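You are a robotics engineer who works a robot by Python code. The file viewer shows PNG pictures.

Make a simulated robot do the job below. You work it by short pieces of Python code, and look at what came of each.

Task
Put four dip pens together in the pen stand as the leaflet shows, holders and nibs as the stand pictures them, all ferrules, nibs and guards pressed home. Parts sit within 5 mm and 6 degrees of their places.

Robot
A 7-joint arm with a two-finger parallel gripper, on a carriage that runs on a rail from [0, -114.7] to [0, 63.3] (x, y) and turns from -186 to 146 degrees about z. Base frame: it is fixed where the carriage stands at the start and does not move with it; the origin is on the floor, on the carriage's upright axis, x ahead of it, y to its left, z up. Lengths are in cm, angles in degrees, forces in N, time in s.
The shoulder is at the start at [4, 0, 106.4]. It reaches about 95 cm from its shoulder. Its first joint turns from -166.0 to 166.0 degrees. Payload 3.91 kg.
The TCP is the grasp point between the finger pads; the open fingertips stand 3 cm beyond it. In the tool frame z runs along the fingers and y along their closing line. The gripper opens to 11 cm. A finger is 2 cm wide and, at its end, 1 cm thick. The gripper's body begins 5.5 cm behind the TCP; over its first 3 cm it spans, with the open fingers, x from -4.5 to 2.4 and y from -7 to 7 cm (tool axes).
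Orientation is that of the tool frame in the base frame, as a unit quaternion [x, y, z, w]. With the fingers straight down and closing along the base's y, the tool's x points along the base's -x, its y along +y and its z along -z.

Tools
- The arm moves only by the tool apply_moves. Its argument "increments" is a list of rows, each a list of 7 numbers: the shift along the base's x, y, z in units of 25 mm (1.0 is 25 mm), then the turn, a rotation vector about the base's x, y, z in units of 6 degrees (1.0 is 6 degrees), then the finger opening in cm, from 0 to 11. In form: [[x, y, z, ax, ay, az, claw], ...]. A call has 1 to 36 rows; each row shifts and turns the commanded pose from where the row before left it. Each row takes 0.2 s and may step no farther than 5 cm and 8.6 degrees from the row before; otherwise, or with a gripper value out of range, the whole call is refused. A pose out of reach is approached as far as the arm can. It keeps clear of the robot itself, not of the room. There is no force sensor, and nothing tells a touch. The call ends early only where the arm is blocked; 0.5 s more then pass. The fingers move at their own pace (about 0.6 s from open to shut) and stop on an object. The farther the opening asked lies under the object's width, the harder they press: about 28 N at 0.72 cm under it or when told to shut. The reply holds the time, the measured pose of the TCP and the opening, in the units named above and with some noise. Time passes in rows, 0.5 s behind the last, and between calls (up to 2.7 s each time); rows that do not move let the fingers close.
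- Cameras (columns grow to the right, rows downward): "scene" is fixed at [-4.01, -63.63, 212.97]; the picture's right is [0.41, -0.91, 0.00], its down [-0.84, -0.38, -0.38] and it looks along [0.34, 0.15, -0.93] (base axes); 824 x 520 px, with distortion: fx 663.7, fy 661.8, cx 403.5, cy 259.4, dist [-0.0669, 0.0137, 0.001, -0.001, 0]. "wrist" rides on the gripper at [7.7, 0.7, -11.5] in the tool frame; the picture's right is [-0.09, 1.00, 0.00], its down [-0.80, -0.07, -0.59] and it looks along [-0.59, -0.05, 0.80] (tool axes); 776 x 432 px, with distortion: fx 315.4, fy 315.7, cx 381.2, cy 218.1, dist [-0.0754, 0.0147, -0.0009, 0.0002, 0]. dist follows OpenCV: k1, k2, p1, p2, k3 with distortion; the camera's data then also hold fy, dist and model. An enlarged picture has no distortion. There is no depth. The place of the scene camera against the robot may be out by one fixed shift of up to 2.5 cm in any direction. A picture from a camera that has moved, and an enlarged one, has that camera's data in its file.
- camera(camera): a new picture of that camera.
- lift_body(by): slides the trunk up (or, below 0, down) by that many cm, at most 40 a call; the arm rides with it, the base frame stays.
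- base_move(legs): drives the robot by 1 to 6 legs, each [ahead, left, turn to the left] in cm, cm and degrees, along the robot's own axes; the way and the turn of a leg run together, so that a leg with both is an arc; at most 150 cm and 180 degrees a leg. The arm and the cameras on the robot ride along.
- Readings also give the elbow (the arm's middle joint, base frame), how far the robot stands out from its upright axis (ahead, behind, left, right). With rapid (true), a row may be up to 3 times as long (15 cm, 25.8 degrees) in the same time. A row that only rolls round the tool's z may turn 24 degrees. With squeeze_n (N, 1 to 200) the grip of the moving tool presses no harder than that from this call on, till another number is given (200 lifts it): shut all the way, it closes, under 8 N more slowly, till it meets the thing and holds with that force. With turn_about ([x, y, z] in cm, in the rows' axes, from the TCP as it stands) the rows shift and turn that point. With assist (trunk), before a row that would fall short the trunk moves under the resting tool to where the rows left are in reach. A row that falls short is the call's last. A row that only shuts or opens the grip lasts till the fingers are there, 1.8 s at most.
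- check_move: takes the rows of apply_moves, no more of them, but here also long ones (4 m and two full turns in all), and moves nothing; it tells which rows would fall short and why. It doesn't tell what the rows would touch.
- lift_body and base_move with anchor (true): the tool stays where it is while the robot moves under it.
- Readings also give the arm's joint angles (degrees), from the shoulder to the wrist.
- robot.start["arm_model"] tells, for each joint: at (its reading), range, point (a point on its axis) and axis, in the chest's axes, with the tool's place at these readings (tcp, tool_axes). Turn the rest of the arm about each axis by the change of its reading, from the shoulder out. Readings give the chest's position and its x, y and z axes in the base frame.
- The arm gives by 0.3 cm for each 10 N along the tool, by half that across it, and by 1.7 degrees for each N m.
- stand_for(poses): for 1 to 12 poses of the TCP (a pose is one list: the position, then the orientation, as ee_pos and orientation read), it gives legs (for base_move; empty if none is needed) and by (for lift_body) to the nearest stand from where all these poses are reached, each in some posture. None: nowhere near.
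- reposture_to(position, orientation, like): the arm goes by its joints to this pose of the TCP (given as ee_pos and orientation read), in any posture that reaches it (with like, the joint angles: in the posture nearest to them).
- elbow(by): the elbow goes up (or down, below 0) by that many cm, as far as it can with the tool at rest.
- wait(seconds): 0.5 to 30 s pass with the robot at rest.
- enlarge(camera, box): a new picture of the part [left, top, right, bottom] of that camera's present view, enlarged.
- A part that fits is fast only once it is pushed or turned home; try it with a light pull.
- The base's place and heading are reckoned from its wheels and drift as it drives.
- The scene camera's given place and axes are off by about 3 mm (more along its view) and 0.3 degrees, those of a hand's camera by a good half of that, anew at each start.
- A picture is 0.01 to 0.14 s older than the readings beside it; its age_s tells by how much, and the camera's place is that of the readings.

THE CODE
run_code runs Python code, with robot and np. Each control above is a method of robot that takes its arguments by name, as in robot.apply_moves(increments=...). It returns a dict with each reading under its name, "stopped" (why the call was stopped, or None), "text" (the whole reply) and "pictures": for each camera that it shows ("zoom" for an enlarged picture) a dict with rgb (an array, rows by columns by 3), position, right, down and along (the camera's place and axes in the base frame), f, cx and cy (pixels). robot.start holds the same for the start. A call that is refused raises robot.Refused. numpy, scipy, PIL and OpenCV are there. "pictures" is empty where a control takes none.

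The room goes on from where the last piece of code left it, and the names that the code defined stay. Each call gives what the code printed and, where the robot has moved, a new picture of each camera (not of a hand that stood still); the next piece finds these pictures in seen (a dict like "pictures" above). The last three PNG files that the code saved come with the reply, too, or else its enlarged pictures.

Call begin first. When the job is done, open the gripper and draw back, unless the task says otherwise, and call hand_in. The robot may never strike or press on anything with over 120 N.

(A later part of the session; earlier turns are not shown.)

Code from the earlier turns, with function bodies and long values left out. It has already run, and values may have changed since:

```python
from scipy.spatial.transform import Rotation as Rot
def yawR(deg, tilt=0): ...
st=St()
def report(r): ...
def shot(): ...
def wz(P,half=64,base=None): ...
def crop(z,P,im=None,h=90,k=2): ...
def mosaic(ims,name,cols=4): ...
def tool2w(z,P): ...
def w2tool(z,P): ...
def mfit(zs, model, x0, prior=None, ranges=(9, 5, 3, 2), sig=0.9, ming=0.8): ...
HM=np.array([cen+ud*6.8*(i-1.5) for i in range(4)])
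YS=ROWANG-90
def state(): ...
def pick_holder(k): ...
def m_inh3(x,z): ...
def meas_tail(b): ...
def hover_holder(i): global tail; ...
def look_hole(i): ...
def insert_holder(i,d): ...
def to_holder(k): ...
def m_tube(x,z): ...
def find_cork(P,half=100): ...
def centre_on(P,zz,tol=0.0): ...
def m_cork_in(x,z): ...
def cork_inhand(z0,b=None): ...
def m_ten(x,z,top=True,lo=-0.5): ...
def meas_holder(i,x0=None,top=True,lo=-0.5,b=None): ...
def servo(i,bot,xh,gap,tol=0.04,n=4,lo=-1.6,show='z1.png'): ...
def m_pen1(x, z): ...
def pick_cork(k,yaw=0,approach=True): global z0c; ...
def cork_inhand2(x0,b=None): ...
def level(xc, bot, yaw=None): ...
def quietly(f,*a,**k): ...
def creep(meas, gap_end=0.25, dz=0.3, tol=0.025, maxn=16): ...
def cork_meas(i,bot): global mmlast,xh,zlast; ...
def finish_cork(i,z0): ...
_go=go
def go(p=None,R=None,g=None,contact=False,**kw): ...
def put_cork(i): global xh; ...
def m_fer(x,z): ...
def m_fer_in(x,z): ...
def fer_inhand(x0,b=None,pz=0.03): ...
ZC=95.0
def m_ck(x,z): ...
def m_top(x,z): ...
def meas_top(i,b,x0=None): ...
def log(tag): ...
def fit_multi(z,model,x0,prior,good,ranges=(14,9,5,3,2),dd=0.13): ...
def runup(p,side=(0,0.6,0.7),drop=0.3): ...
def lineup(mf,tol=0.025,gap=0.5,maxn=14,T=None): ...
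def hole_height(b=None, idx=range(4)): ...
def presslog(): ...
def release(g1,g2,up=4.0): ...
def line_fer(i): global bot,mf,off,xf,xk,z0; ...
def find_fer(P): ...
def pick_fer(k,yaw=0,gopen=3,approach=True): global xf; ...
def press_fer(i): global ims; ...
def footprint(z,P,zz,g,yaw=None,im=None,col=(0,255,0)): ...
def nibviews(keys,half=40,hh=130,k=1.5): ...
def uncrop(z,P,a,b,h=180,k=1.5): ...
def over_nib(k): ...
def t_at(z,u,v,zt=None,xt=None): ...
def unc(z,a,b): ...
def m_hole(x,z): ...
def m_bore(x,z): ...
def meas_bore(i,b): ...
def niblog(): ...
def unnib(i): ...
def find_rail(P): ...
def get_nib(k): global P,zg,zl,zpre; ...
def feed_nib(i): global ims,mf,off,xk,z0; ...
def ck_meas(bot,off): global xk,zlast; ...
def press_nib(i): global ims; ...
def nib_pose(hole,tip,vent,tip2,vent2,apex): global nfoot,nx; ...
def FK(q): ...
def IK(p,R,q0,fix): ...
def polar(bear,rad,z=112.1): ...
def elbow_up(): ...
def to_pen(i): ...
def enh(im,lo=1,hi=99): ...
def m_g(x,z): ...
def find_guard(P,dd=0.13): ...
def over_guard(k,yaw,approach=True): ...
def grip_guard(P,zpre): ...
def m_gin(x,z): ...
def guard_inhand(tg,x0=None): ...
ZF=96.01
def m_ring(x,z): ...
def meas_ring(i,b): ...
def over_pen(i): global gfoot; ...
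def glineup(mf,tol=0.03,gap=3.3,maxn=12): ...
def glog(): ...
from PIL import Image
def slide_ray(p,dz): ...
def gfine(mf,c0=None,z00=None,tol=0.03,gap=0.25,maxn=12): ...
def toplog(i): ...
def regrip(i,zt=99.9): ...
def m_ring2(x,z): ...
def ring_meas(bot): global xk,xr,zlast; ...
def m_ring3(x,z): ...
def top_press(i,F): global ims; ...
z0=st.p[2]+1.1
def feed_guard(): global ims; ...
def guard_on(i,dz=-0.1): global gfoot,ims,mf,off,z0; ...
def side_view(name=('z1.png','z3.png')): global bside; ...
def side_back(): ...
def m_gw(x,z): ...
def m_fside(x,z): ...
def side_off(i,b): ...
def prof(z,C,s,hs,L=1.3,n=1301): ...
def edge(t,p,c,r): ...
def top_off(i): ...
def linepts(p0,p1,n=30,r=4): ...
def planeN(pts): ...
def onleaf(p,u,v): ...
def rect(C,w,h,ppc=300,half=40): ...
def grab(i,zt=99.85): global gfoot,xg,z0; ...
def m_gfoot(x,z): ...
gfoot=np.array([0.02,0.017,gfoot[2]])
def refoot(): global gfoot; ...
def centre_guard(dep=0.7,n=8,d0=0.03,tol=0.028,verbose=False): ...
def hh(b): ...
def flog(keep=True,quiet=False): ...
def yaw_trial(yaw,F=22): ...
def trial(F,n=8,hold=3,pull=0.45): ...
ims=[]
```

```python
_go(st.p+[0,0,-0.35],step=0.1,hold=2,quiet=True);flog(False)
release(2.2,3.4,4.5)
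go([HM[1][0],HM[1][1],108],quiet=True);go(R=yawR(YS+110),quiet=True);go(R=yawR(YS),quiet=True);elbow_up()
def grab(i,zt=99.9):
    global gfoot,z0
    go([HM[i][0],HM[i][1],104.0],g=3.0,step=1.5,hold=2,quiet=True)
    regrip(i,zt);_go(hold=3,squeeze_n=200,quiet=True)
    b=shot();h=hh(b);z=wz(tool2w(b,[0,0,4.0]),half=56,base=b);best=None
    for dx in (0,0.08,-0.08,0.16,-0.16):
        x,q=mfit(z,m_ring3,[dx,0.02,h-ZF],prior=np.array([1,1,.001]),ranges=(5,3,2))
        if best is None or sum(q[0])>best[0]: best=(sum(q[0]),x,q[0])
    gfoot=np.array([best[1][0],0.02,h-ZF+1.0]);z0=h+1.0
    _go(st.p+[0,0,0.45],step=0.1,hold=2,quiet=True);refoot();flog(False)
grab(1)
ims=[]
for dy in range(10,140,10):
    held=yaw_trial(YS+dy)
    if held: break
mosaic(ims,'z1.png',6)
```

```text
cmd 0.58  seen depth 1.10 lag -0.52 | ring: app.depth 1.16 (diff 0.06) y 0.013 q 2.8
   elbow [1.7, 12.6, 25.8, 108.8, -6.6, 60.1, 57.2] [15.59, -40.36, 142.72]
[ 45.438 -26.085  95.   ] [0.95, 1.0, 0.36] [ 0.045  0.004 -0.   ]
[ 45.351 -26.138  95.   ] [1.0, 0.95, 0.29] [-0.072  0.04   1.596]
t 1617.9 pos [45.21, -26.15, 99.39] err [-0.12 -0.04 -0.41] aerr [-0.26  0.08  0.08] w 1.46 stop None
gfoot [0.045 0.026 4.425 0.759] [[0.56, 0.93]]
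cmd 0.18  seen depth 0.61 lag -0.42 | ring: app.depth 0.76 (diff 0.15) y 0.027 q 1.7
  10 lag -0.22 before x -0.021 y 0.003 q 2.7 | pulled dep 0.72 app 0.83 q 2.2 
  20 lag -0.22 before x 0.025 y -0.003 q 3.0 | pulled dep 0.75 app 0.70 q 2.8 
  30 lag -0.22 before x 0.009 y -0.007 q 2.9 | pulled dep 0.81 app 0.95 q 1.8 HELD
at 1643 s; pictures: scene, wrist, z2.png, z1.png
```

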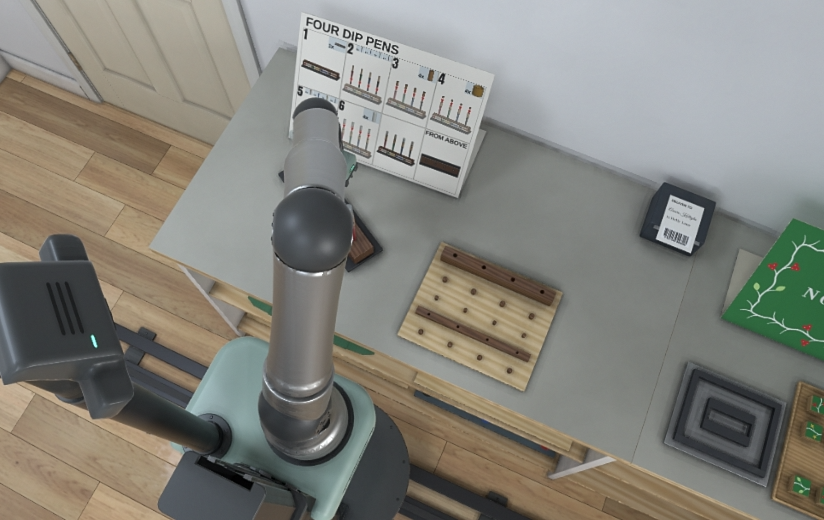

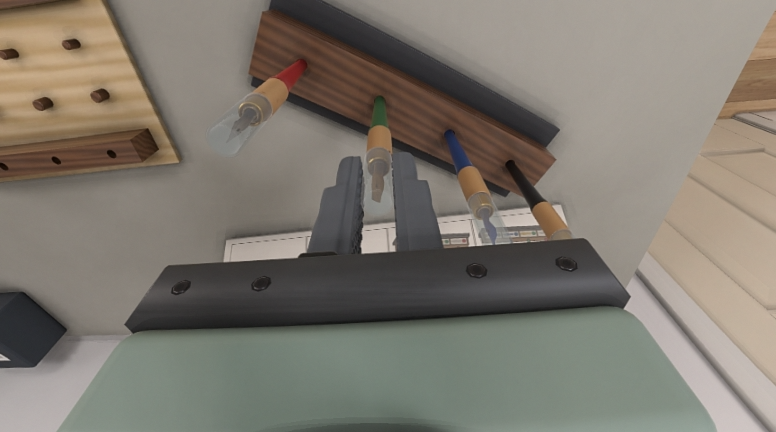

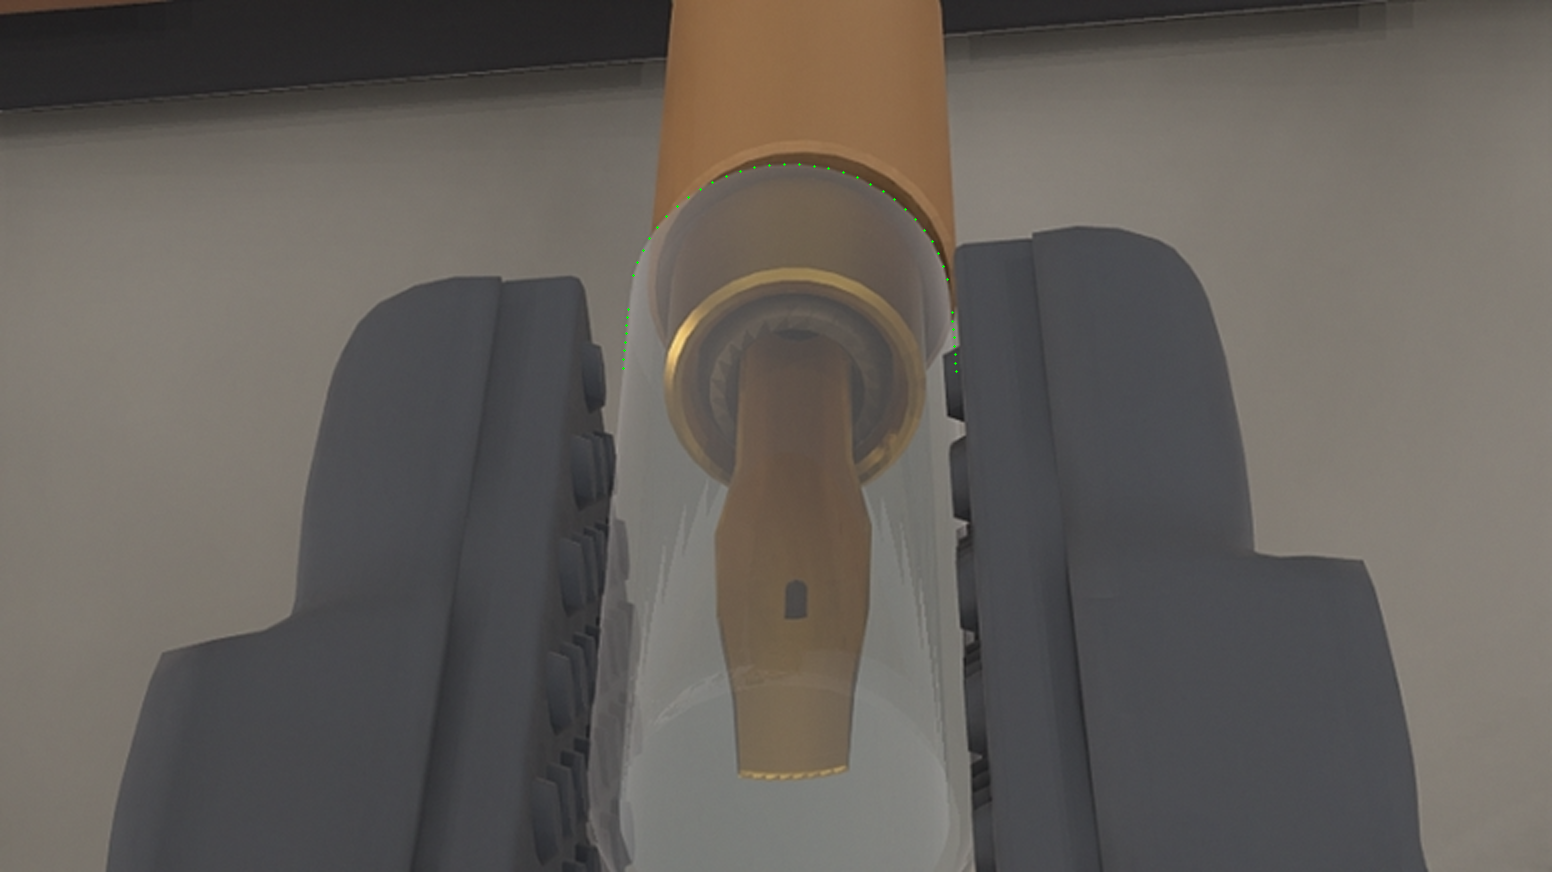

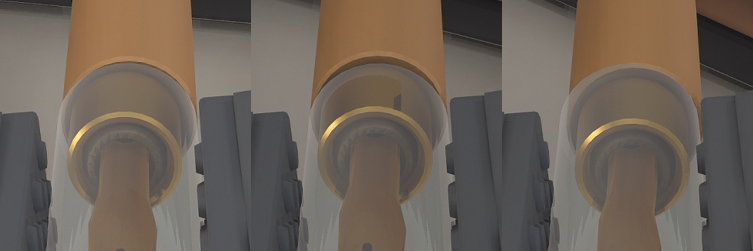

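```python
ims=[]
flog()
_go(st.p+[0,0,0.4],step=0.1,hold=2,quiet=True);flog()
ims=[np.array(Image.fromarray(im).resize((600,600),Image.LANCZOS)) for im in ims]
mosaic(ims,'z1.png',2)
```

```text
cmd 0.23  seen depth 0.80 lag -0.57 | ring: app.depth 1.00 (diff 0.19) y 0.035 q 1.4
cmd -0.17  seen depth 0.41 lag -0.58 | ring: app.depth 0.42 (diff 0.01) y -0.014 q 3.0
at 1644 s; pictures: scene, wrist, z1.png
```

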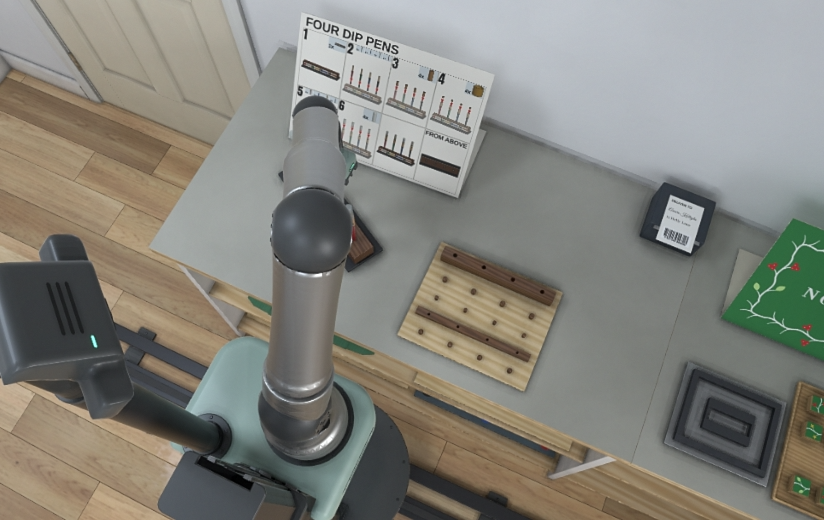

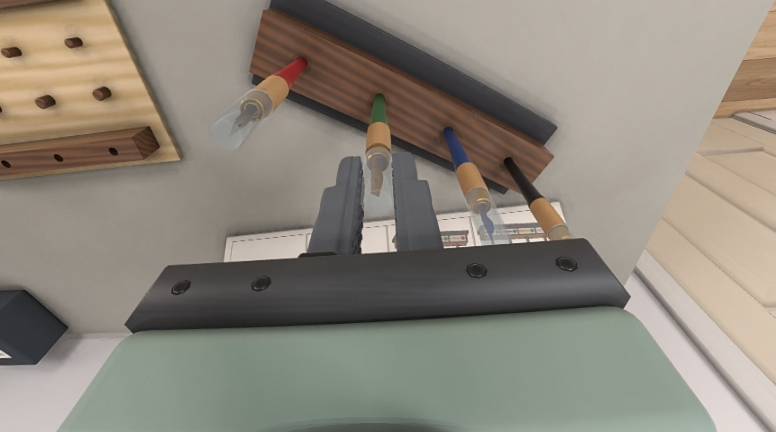

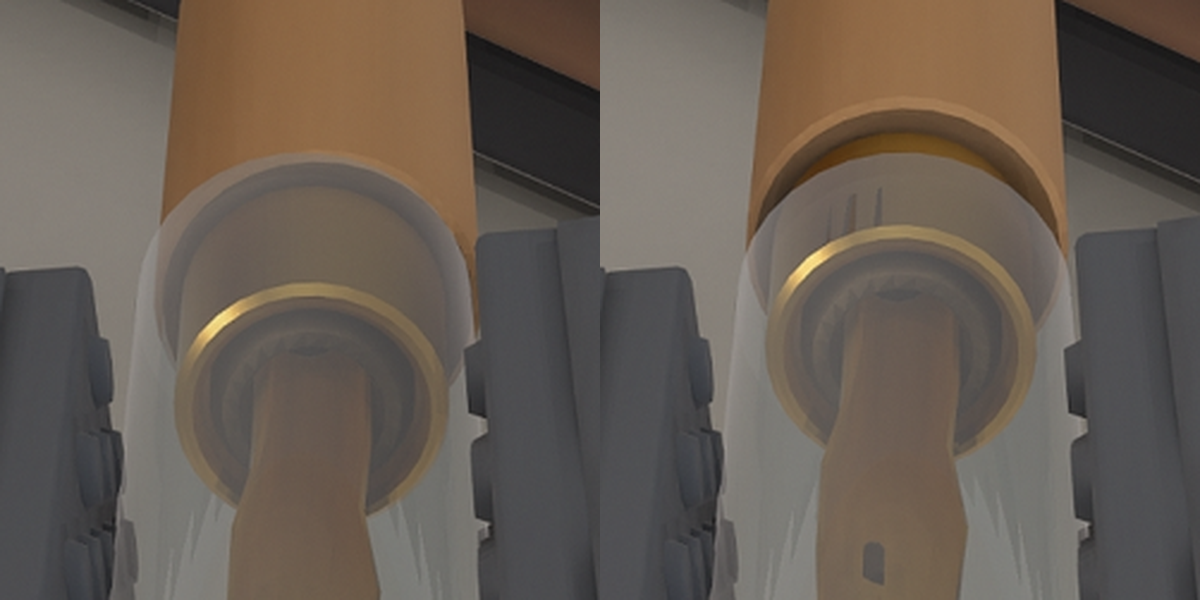

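```python
def resync():
    r=flog(False,True);st.p=st.p+[0,0,r['lag']+0.03];return r
resync()
ims=[]
for dy in range(40,140,10):
    held=yaw_trial(YS+dy)
    resync()
    if held: break
mosaic(ims,'z1.png',6)
```

```text
40 lag 0.07 before x -0.028 y -0.005 q 2.9 | pulled dep 0.57 app 0.67 q 2.6 
  50 lag 0.06 before x -0.007 y 0.006 q 2.9 | pulled dep 0.50 app 0.54 q 3.0 
  60 lag 0.03 before x -0.001 y -0.013 q 3.0 | pulled dep 0.56 app 0.60 q 2.9 
  70 lag 0.12 before x -0.035 y -0.019 q 2.8 | pulled dep 0.51 app 0.58 q 2.8 
  80 lag -0.01 before x -0.020 y -0.013 q 2.8 | pulled dep 0.50 app 0.78 q 2.6 
  90 lag -0.10 before x 0.023 y 0.006 q 2.9 | pulled dep 0.45 app 0.55 q 3.0 
 100 lag -0.09 before x 0.021 y 0.003 q 3.0 | pulled dep 0.42 app 0.52 q 2.9 
 110 lag -0.01 before x -0.008 y 0.003 q 2.9 | pulled dep 0.58 app 0.60 q 2.6 
 120 lag -0.05 before x 0.016 y 0.005 q 3.0 | pulled dep 0.41 app 0.41 q 2.7 
 130 lag 0.08 before x -0.005 y 0.017 q 3.0 | pulled dep 0.57 app 0.54 q 2.9
at 1724 s; pictures: scene, wrist, z1.png
```

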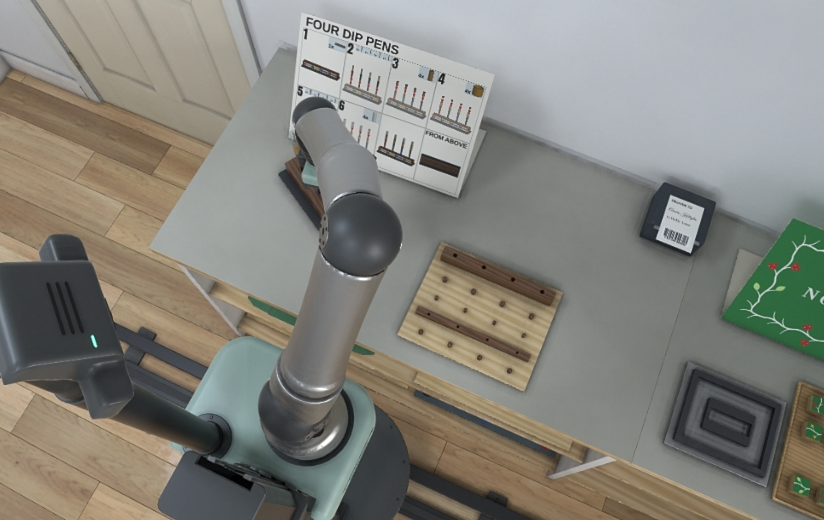

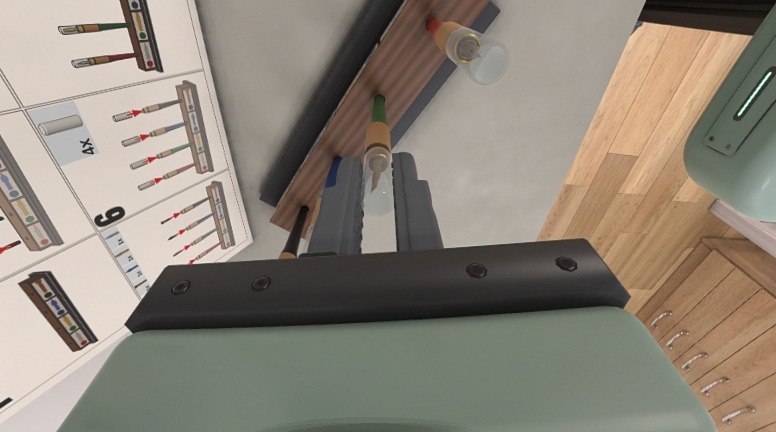

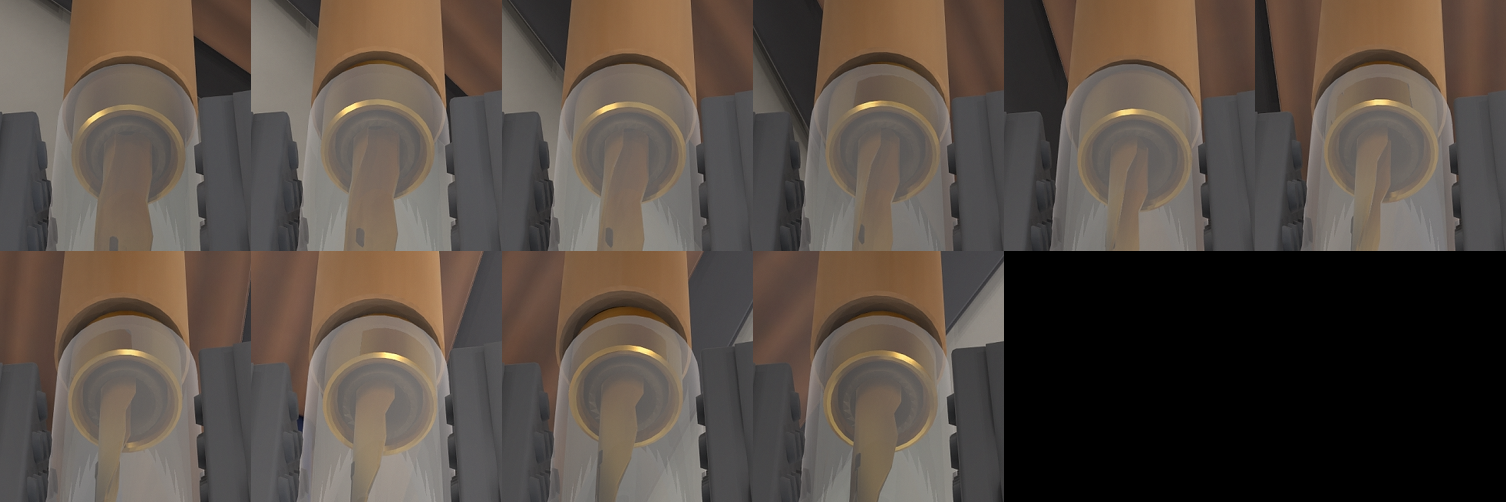

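```python
_go([st.p[0],st.p[1],z0-1.05],step=0.1,hold=2,quiet=True);flog(False)
release(2.2,3.4,4.5)
go([HM[1][0],HM[1][1],108],quiet=True);go(R=yawR(YS),quiet=True);elbow_up()
for k in range(3): go(hold=1,quiet=True)
grab(1);resync()
def tilt_to(deg,axis=(1,0,0),yaw=None):
    yaw=YS if yaw is None else yaw
    c=gfoot-np.array([0,0,0.4]);Rn=yawR(yaw)*Rot.from_rotvec(np.radians(deg)*np.array(axis,float))
    _go(st.p+st.R.apply(c)-Rn.apply(c),Rn,astep=1,step=0.15,hold=2,quiet=True)
def tilt_trial(deg,F=18):
    _go([st.p[0],st.p[1],z0-0.75],step=0.12,quiet=True)
    tilt_to(deg);r0=flog()
    _go(st.p+[0,0,-(1.0-r0['dep'])-0.03*F],step=0.1,hold=4,quiet=True);r1=flog()
    _go(st.p+[0,0,0.03*F+0.5],step=0.12,hold=2,quiet=True);r2=flog();print()
    return r2['app']>0.85
ims=[];centre_guard()
for deg in (1.5,3,4.5):
    held=tilt_trial(deg)
    if held: break
ims=[np.array(Image.fromarray(im).resize((380,380),Image.LANCZOS)) for im in ims]
mosaic(ims,'z1.png',3)
```

```text
cmd 1.05  seen depth 1.00 lag 0.05 | ring: app.depth 1.02 (diff 0.02) y 0.003 q 3.0
   elbow [9.3, 12.9, 34.5, 108.5, -8.6, 61.1, 58.8] [15.83, -41.24, 142.48]
[ 45.32  -26.128  95.   ] [0.93, 1.0, 0.36] [ 0.004 -0.052  0.   ]
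[ 45.231 -26.089  95.   ] [1.0, 1.0, 0.43] [ 0.024 -0.029  1.864]
t 1742.4 pos [45.24, -26.01, 99.83] err [-0.05  0.12 -0.06] aerr [-0.24 -0.02  0.3 ] w 1.45 stop None
gfoot [0.07  0.025 4.869 0.756] [[1.0, 0.87]]
cmd 0.54  seen depth 0.61 lag -0.07 | ring: app.depth 0.70 (diff 0.09) y -0.054 q 2.7
cmd 0.75  seen depth 0.63 lag 0.12 | ring: app.depth 0.64 (diff 0.00) y -0.033 q 2.9
cmd 1.66  seen depth 1.09 lag 0.57 | ring: app.depth 1.14 (diff 0.05) y -0.045 q 2.4
cmd 0.62  seen depth 0.46 lag 0.15 | ring: app.depth 0.52 (diff 0.05) y -0.052 q 2.6

cmd 0.75  seen depth 0.54 lag 0.21 | ring: app.depth 0.62 (diff 0.07) y 0.006 q 2.4
cmd 1.75  seen depth 1.09 lag 0.66 | ring: app.depth 1.16 (diff 0.07) y -0.059 q 2.2
cmd 0.71  seen depth 0.53 lag 0.19 | ring: app.depth 0.56 (diff 0.03) y -0.032 q 2.4

cmd 0.76  seen depth 0.59 lag 0.16 | ring: app.depth 0.61 (diff 0.02) y -0.033 q 1.6
cmd 1.70  seen depth 1.06 lag 0.65 | ring: app.depth 1.03 (diff -0.02) y -0.065 q 1.8
cmd 0.66  seen depth 0.41 lag 0.26 | ring: app.depth 0.46 (diff 0.05) y 0.008 q 1.8
at 1770 s; pictures: scene, wrist, z2.png, z1.png
```

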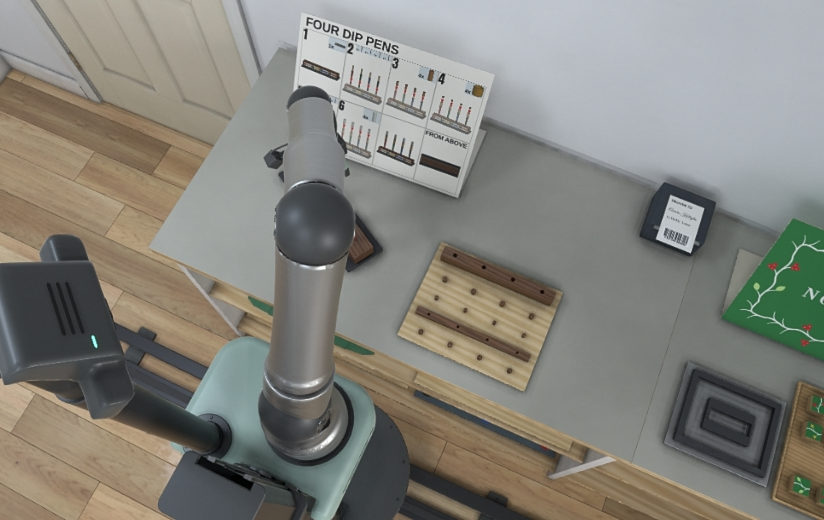

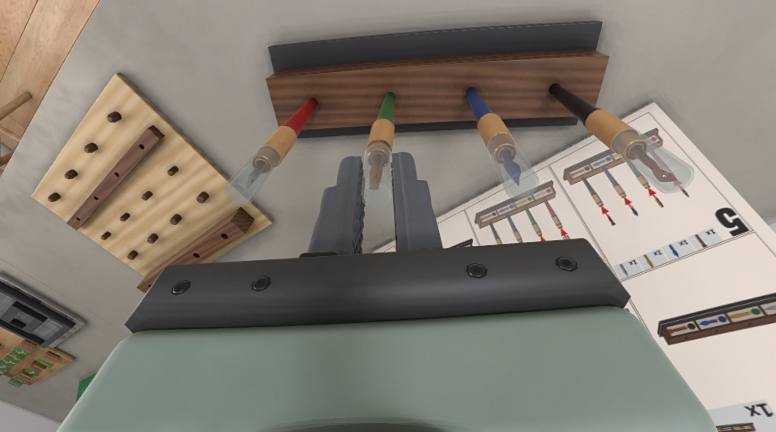

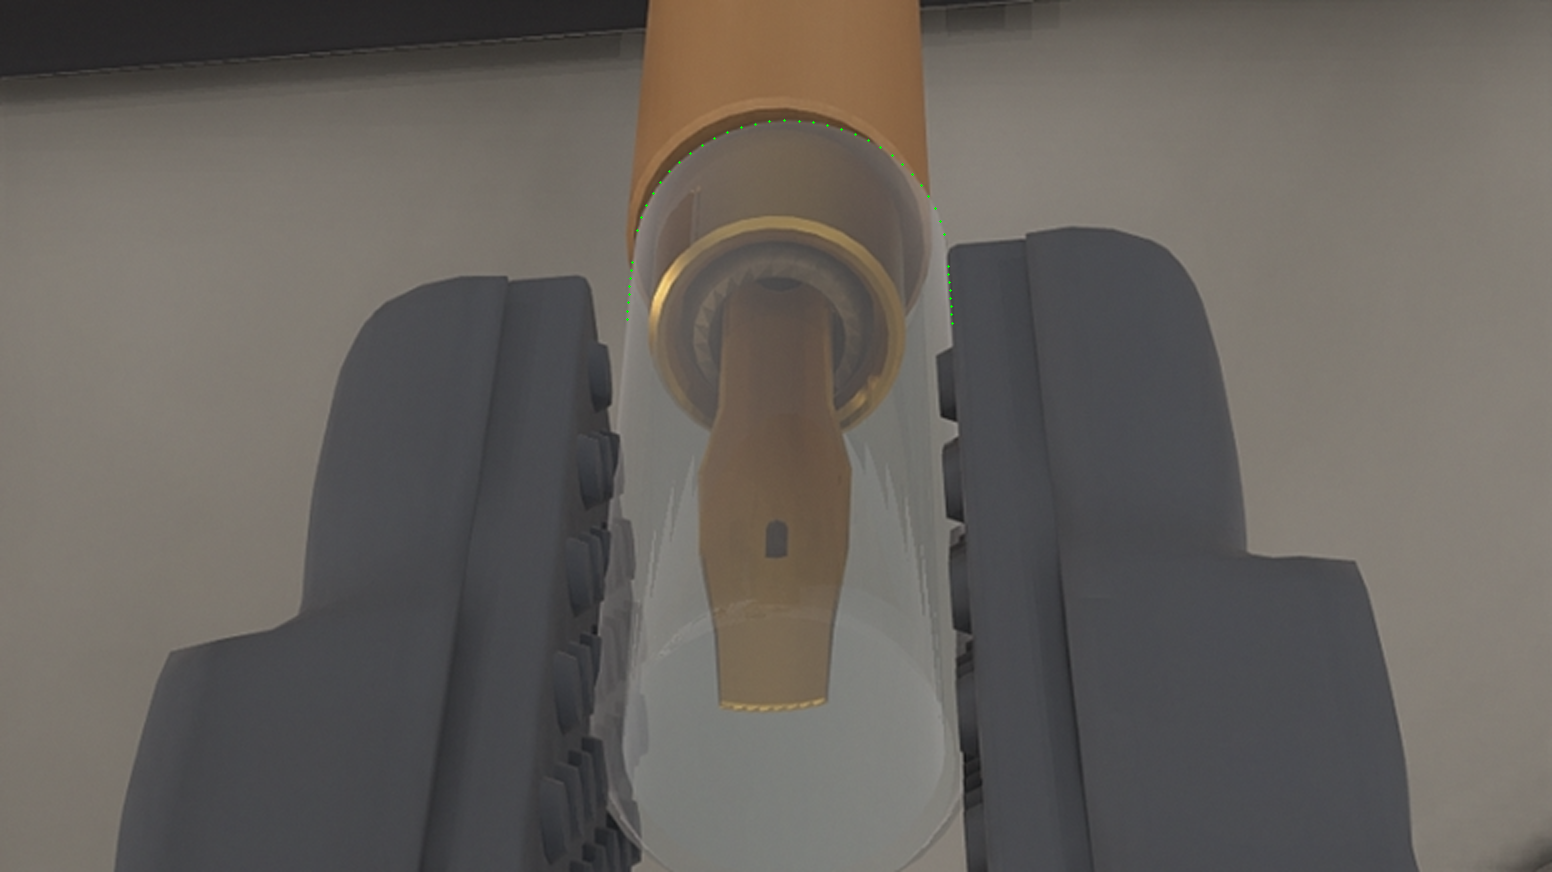

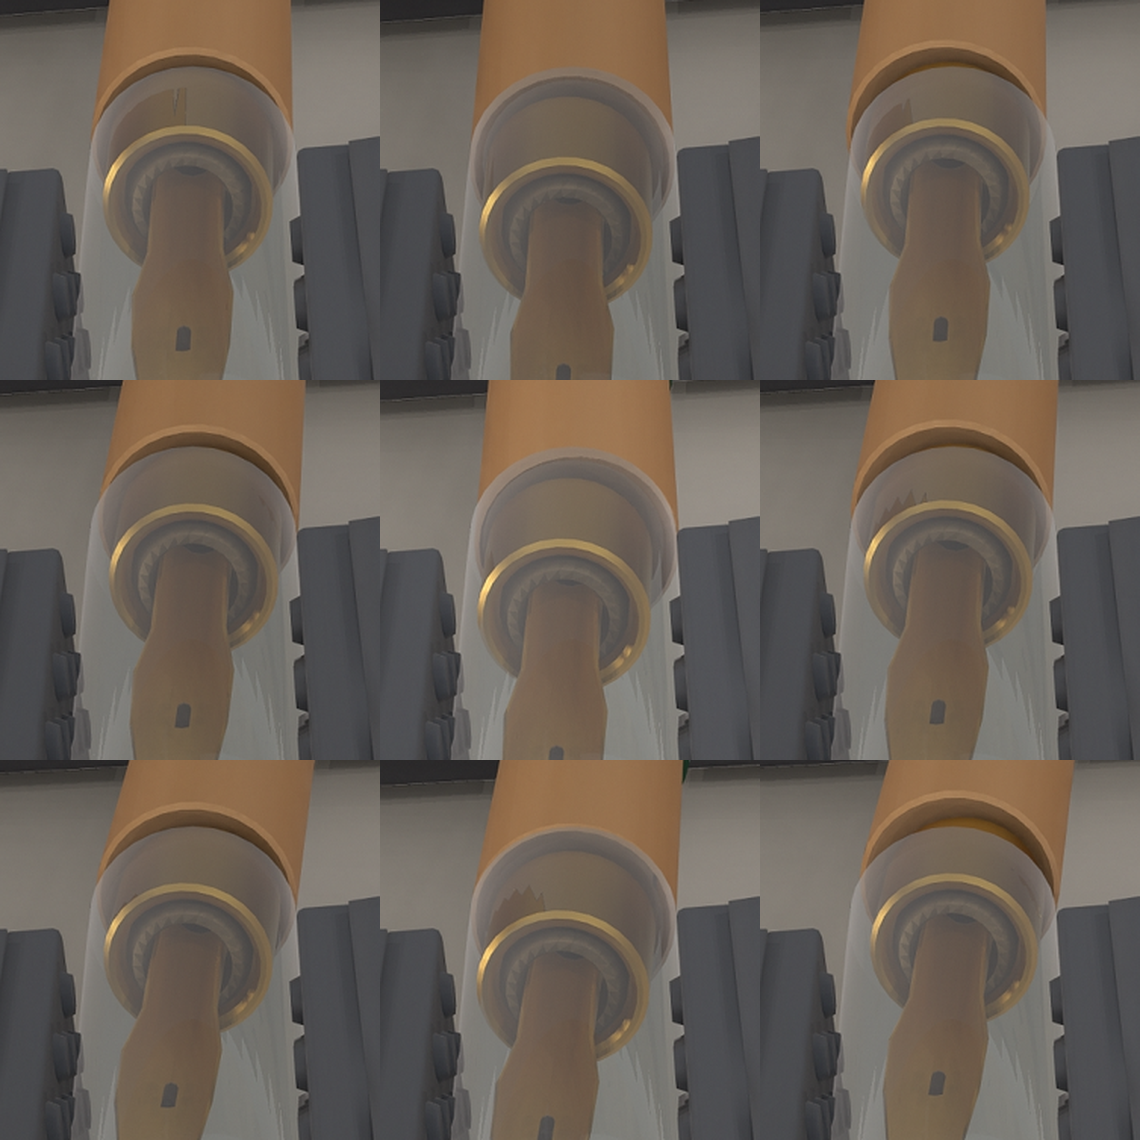

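```python
_go(st.p+[0,0,-0.25],step=0.1,quiet=True);tilt_to(0);r=resync()
centre_guard(n=4)
r=flog(False);_go(st.p+[0,0,-(1.05-r['dep'])],step=0.1,hold=2,quiet=True);flog(False)
release(2.2,3.4,4.5)
for k in range(4): go(hold=1,quiet=True)
report(st.last)
def toplog(i,keep=True):
    b=shot();h=hh(b);P=np.array([*HM[i][:2],95.9]);z=wz(P,half=48,base=b)
    if keep: ims.append(crop(z,P,None,200,1.25))
    print('cmd z %.2f  seen z %.2f  meas %s  seen lag %.2f'%(st.p[2],h,(np.array(st.last['ee_pos'])-st.p).round(2),h-st.p[2]))
    return h-st.p[2]
def top_press(i,F,hold=5,n=4,name='z2.png'):
    global ims
    go([HM[i][0],HM[i][1],104.3],g=0,step=1,hold=5,quiet=True,squeeze_n=200)
    assert st.last['gripper_width']<0.15
    b=shot();z=wz(np.array([*HM[i][:2],96.0]),half=66,base=b)
    xc,qc=fit_multi(z,m_ck,[HM[i][0],HM[i][1],ZC],np.array([1,1,.001]),0.8);print(xc,qc)
    d=xc+[0,0,4.3]-tool2w(z,[0,0,w2tool(z,xc+[0,0,4.3])[2]]);assert np.linalg.norm(d)<0.5
    ims=[]
    _go([st.p[0]+d[0],st.p[1]+d[1],102.9],step=0.3,hold=1,quiet=True);l0=toplog(i);assert abs(l0)<0.3
    for zz in np.linspace(102.42-l0,102.42-l0-0.03*F,n+1)[1:]:
        _go([st.p[0],st.p[1],zz],step=0.12,hold=2,quiet=True);toplog(i)
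    _go(hold=hold,quiet=True)
    _go([st.p[0],st.p[1],102.9-l0],step=0.15,hold=2,quiet=True);toplog(i)
    mosaic(ims,name,3)
    go([st.p[0],st.p[1],104.0],step=0.5,quiet=True);go(g=3.0,hold=3,quiet=True)
top_press(1,60,hold=25)
grab(1)
ims=[];flog();mosaic([np.array(Image.fromarray(ims[0]).resize((600,600),Image.LANCZOS))],'z1.png',1)
```

```text
cmd 0.70  seen depth 0.71 lag -0.01 | ring: app.depth 0.69 (diff -0.02) y 0.011 q 2.9
cmd 1.04  seen depth 1.01 lag 0.03 | ring: app.depth 1.12 (diff 0.11) y -0.012 q 2.3
t 1781.0 pos [45.37, -26.19, 104.29] err [ 0.04 -0.02 -0.03] aerr [-0.08  0.02 -0.09] w 3.36 stop None
[ 45.129 -26.097  95.   ] [0.93, 1.0, 0.36]
cmd z 102.90  seen z 102.93  meas [-0.12 -0.08 -0.02]  seen lag 0.03
cmd z 101.94  seen z 102.32  meas [0.12 0.1  0.38]  seen lag 0.38
cmd z 101.49  seen z 102.29  meas [0.15 0.09 0.8 ]  seen lag 0.80
cmd z 101.04  seen z 101.74  meas [0.05 0.21 1.27]  seen lag 0.70
cmd z 100.59  seen z 101.53  meas [0.05 0.19 1.71]  seen lag 0.94
cmd z 102.87  seen z 102.81  meas [ 0.03 -0.01 -0.05]  seen lag -0.05
[ 45.362 -26.107  95.   ] [0.95, 1.0, 0.36] [ 0.094 -0.059  0.   ]
[ 45.353 -26.134  95.   ] [0.97, 0.95, 0.29] [ 0.03  -0.008  1.965]
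t 1807.6 pos [45.38, -26.13, 100.01] err [-0.    0.02  0.09] aerr [ 0.03  0.01 -0.07] w 1.39 stop None
gfoot [0.054 0.027 4.949 0.756] [[0.5, 1.0]]
cmd 0.59  seen depth 0.53 lag 0.06 | ring: app.depth 0.47 (diff -0.06) y -0.034 q 2.9
cmd 0.59  seen depth 0.53 lag 0.06 | ring: app.depth 0.47 (diff -0.05) y -0.034 q 2.9
at 1810 s; pictures: scene, wrist, z2.png, z1.png
```

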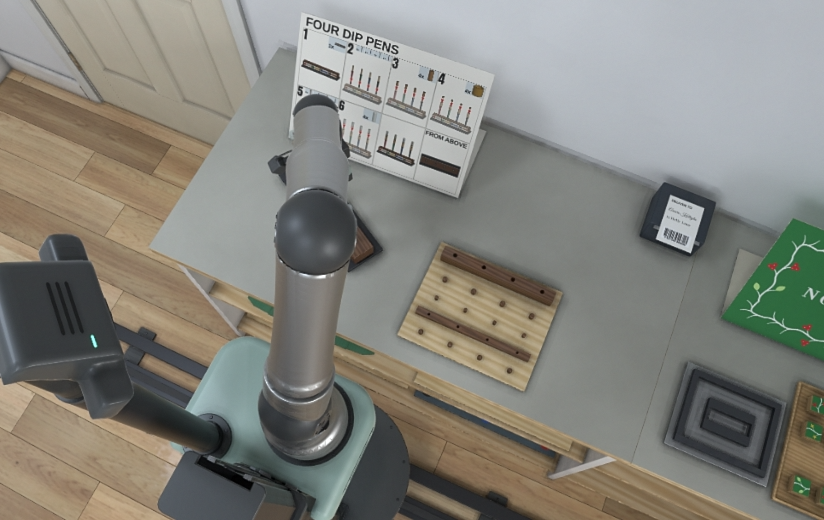

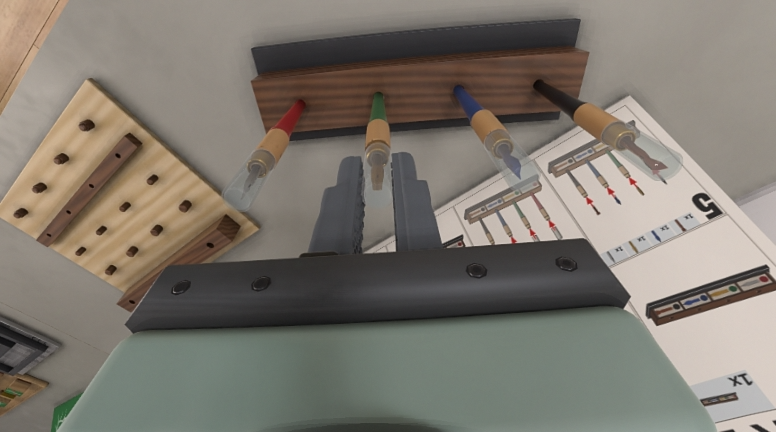

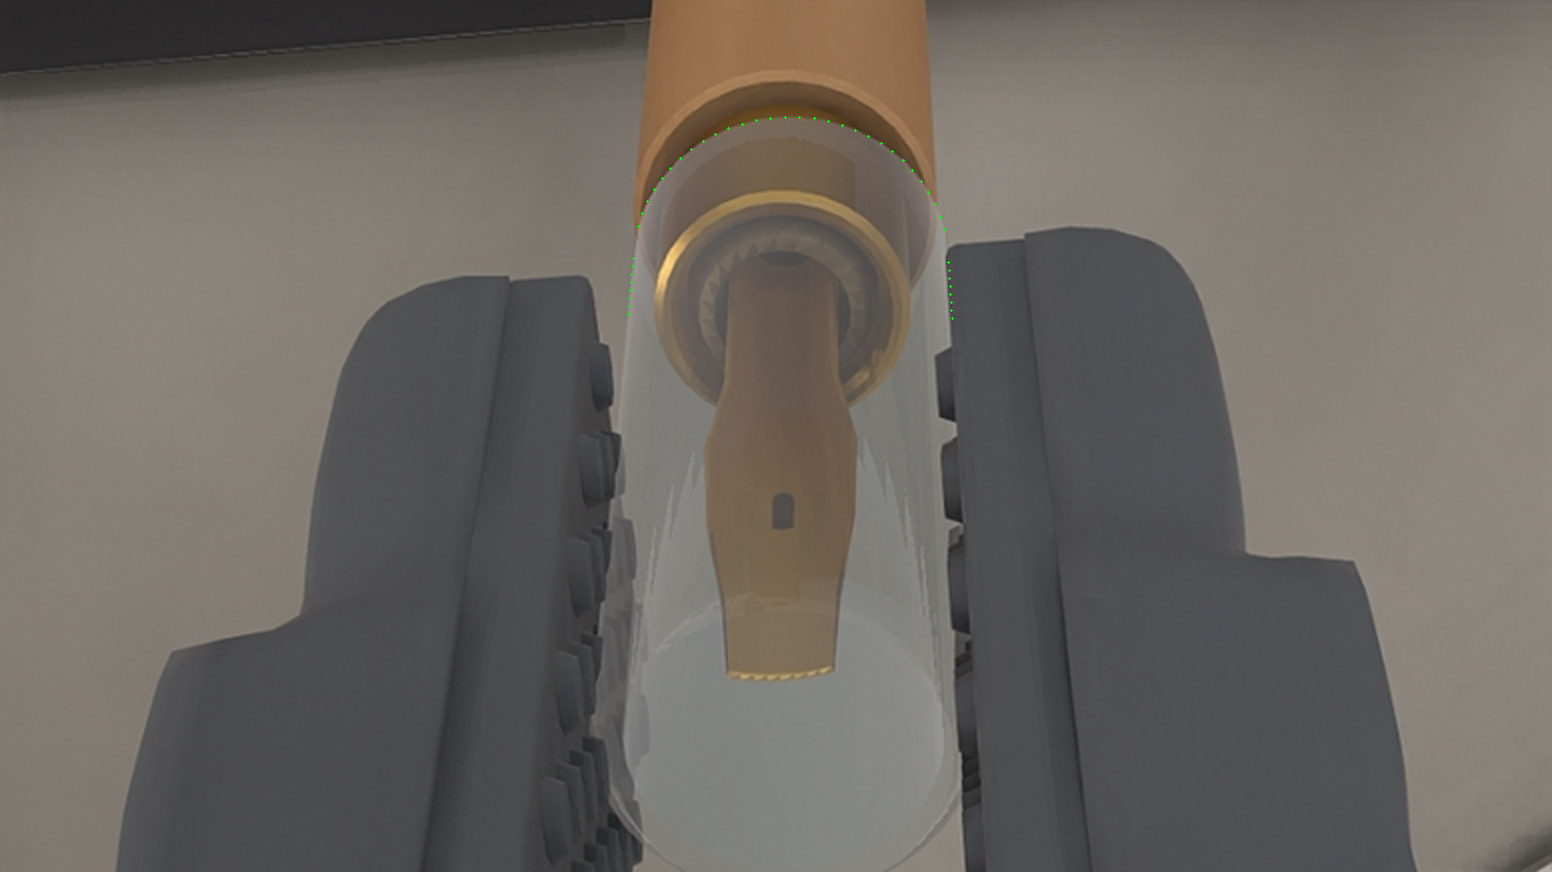

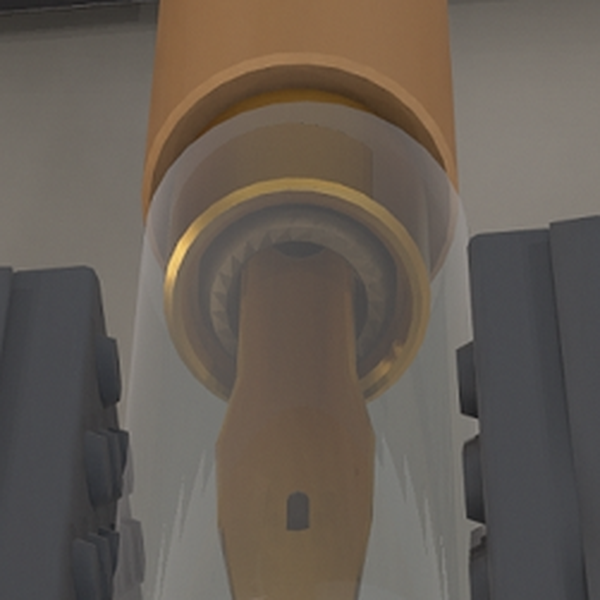

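```python
centre_guard(dep=0.3,n=1);r=resync()
centre_guard(dep=0.6,n=5)
ims=[];flog()
go(g=2.2,hold=4,quiet=True,contact=True);flog()
go(g=3.4,hold=1,quiet=True);go(st.p+[0,0,4],step=1,hold=2,quiet=True)
ims=[np.array(Image.fromarray(im).resize((600,600),Image.LANCZOS)) for im in ims];mosaic(ims,'z2.png',2)
side_view()
```

```text
cmd 0.60  seen depth 0.55 lag 0.05 | ring: app.depth 0.58 (diff 0.03) y 0.024 q 3.0
cmd 0.60  seen depth 0.58 lag 0.02 | ring: app.depth 0.62 (diff 0.04) y 0.031 q 3.0
t 1831.3 pos [44.05, -39.45, 97.35] err [ 0.05  0.05 -0.05] aerr [-0.28 -0.18  0.41] w 8.97 stop None
at 1831 s; pictures: scene, wrist, z2.png, z1.png, z3.png
```

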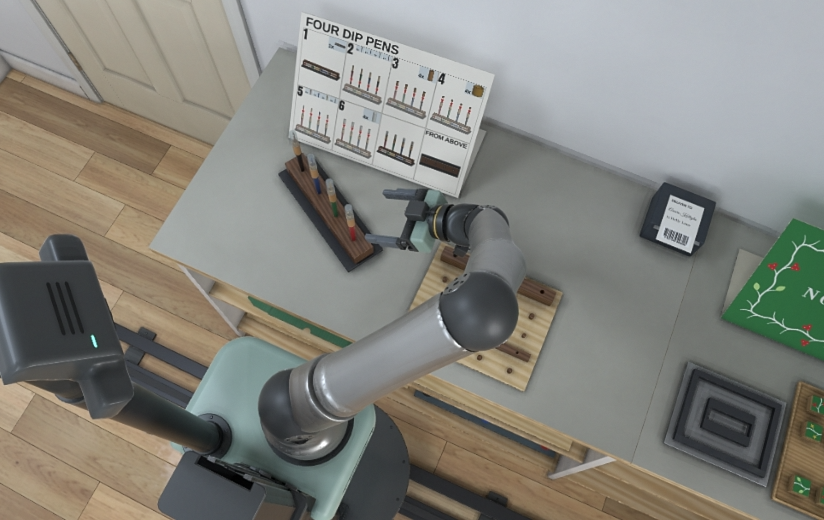

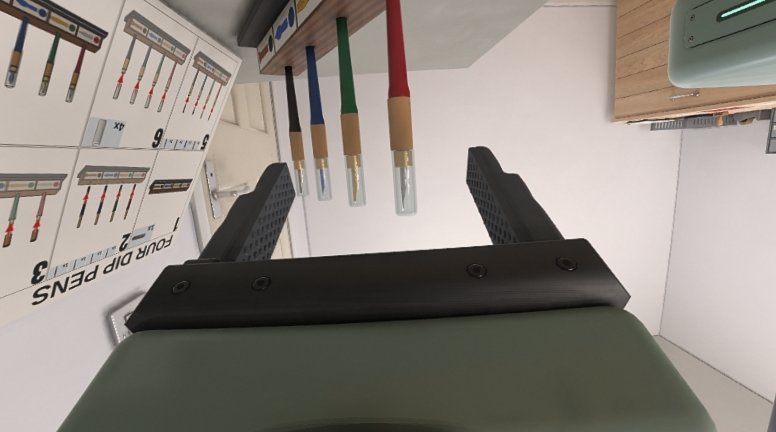

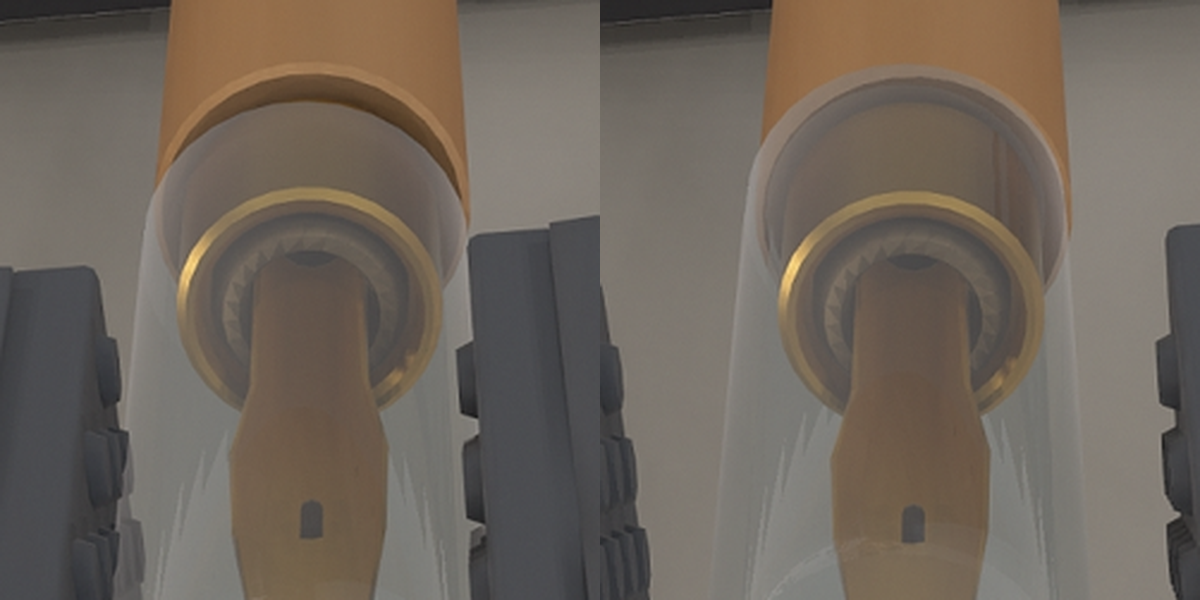

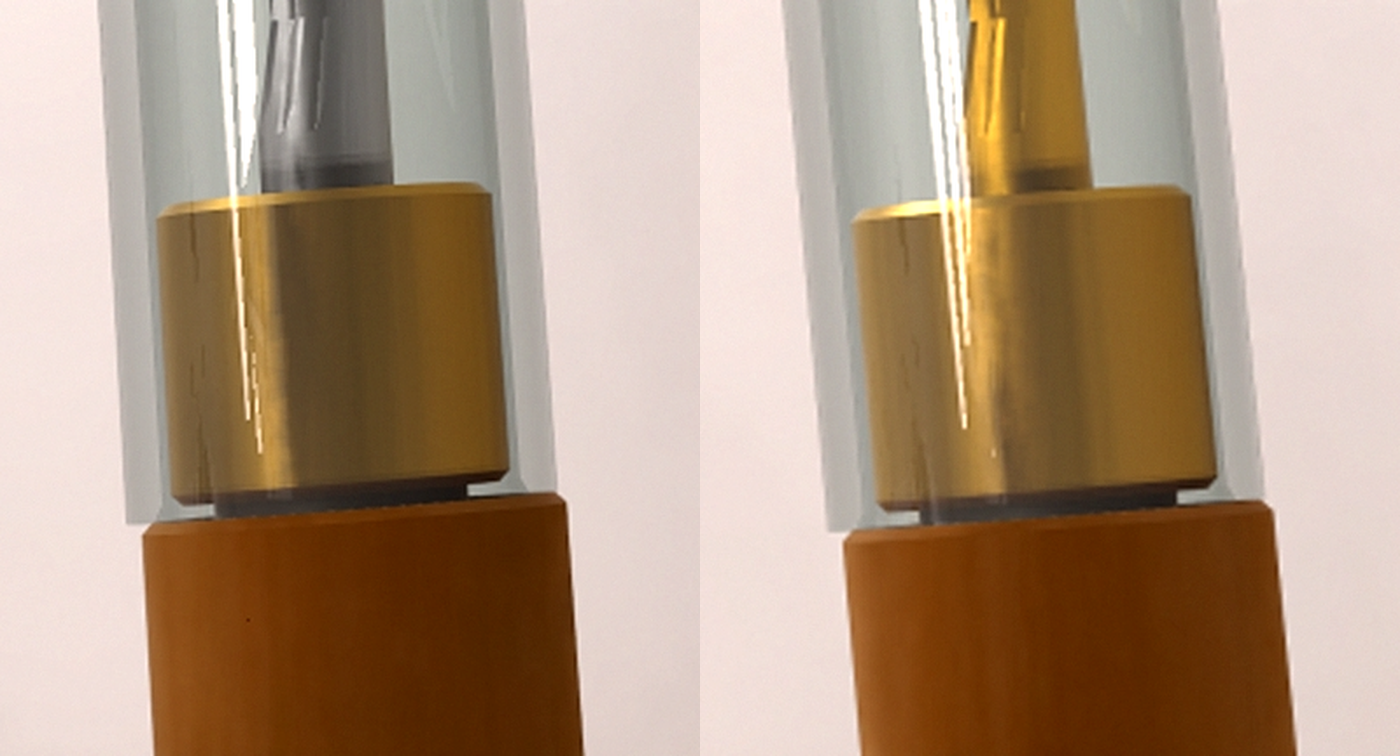

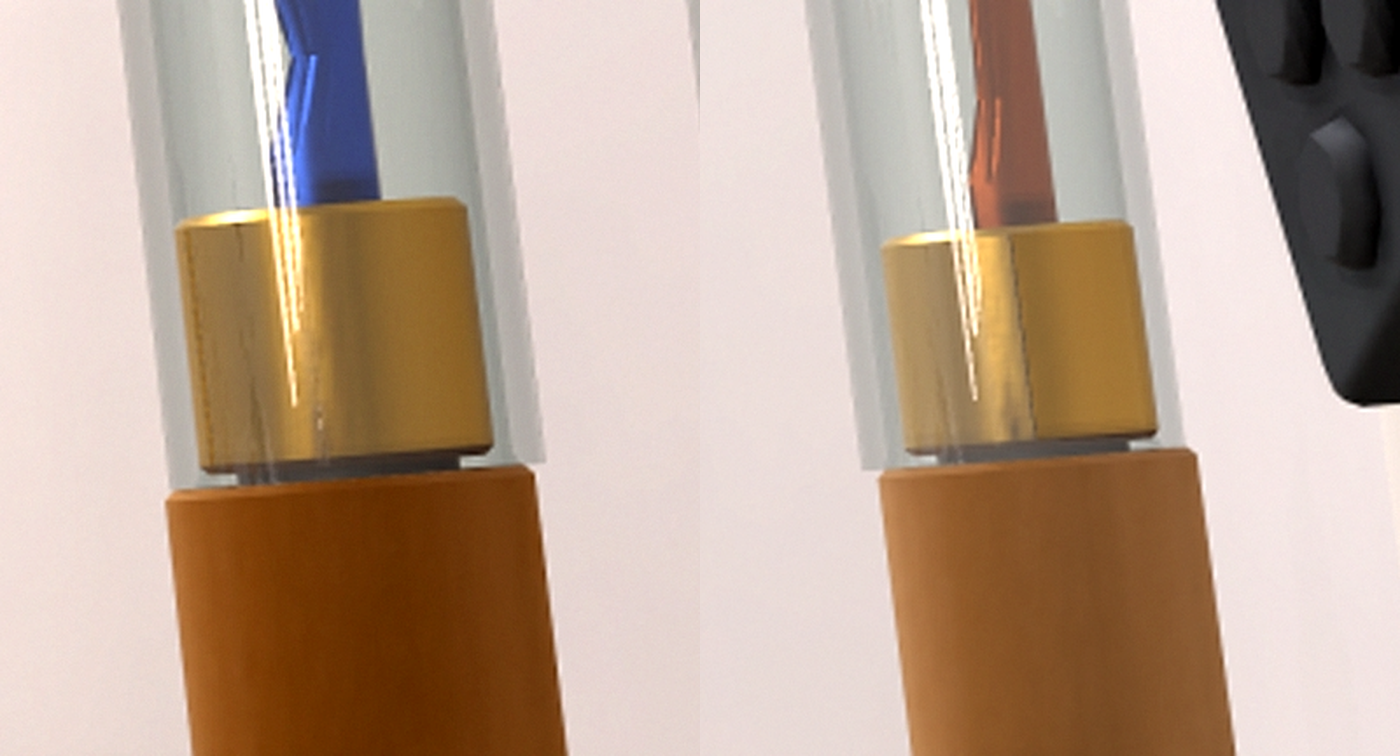

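```python
side_back()
go([HM[0][0],HM[0][1],108],quiet=True);elbow_up()
for k in range(3): go(hold=1,quiet=True)
grab(0);resync()
def tilt_trial(deg,F=27):
    r0=centre_guard(dep=0.75,n=4);st.p=st.p+[0,0,r0['lag']]
    tilt_to(deg);r0=flog(False)
    _go(st.p+[0,0,-(1.0-r0['dep'])-0.03*F],step=0.1,hold=4,quiet=True);r1=flog()
    _go(st.p+[0,0,0.03*F],step=0.12,hold=1,quiet=True);tilt_to(0)
    _go(st.p+[0,0,0.5],step=0.12,hold=2,quiet=True);r2=flog();print()
    return r2['app']>0.85
ims=[]
for deg in (2,3.2,4.4):
    held=tilt_trial(deg)
    if held: break
ims=[np.array(Image.fromarray(im).resize((380,380),Image.LANCZOS)) for im in ims]
mosaic(ims,'z1.png',4)
```

```text
elbow [15.2, 4.6, 31.2, 117.2, -2.9, 58.9, 47.6] [10.59, -41.74, 144.01]
[ 41.899 -31.915  95.   ] [1.0, 0.95, 0.36] [ 0.022 -0.008  0.   ]
[ 41.947 -31.938  95.   ] [1.0, 1.0, 0.43] [-0.003  0.073  1.894]
t 1849.8 pos [41.92, -32.01, 99.88] err [ 0.03 -0.03 -0.02] aerr [-0.08 -0.05  0.15] w 1.41 stop None
gfoot [0.054 0.027 4.861 0.756] [[1.0, 1.0]]
cmd 0.52  seen depth 0.51 lag 0.01 | ring: app.depth 0.60 (diff 0.08) y 0.016 q 2.8
cmd 0.75  seen depth 0.67 lag 0.08 | ring: app.depth 0.78 (diff 0.10) y 0.021 q 2.6
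cmd 1.89  seen depth 1.00 lag 0.89 | ring: app.depth 1.17 (diff 0.17) y -0.003 q 2.2
cmd 0.57  seen depth 0.56 lag 0.02 | ring: app.depth 0.69 (diff 0.13) y 0.028 q 2.3

cmd 0.76  seen depth 0.68 lag 0.09 | ring: app.depth 0.74 (diff 0.07) y 0.004 q 2.2
cmd 1.90  seen depth 1.45 lag 0.44 | ring: app.depth 1.12 (diff -0.34) y -0.037 q 2.3
cmd 0.58  seen depth 0.41 lag 0.17 | ring: app.depth 0.40 (diff -0.02) y 0.023 q 2.9

cmd 0.57  seen depth 0.60 lag -0.03 | ring: app.depth 0.72 (diff 0.12) y -0.023 q 1.8
cmd 1.78  seen depth 0.98 lag 0.80 | ring: app.depth 1.13 (diff 0.16) y -0.036 q 2.1
cmd 0.46  seen depth 0.41 lag 0.05 | ring: app.depth 0.52 (diff 0.11) y -0.027 q 2.3
at 1887 s; pictures: scene, wrist, z2.png, z1.png
```

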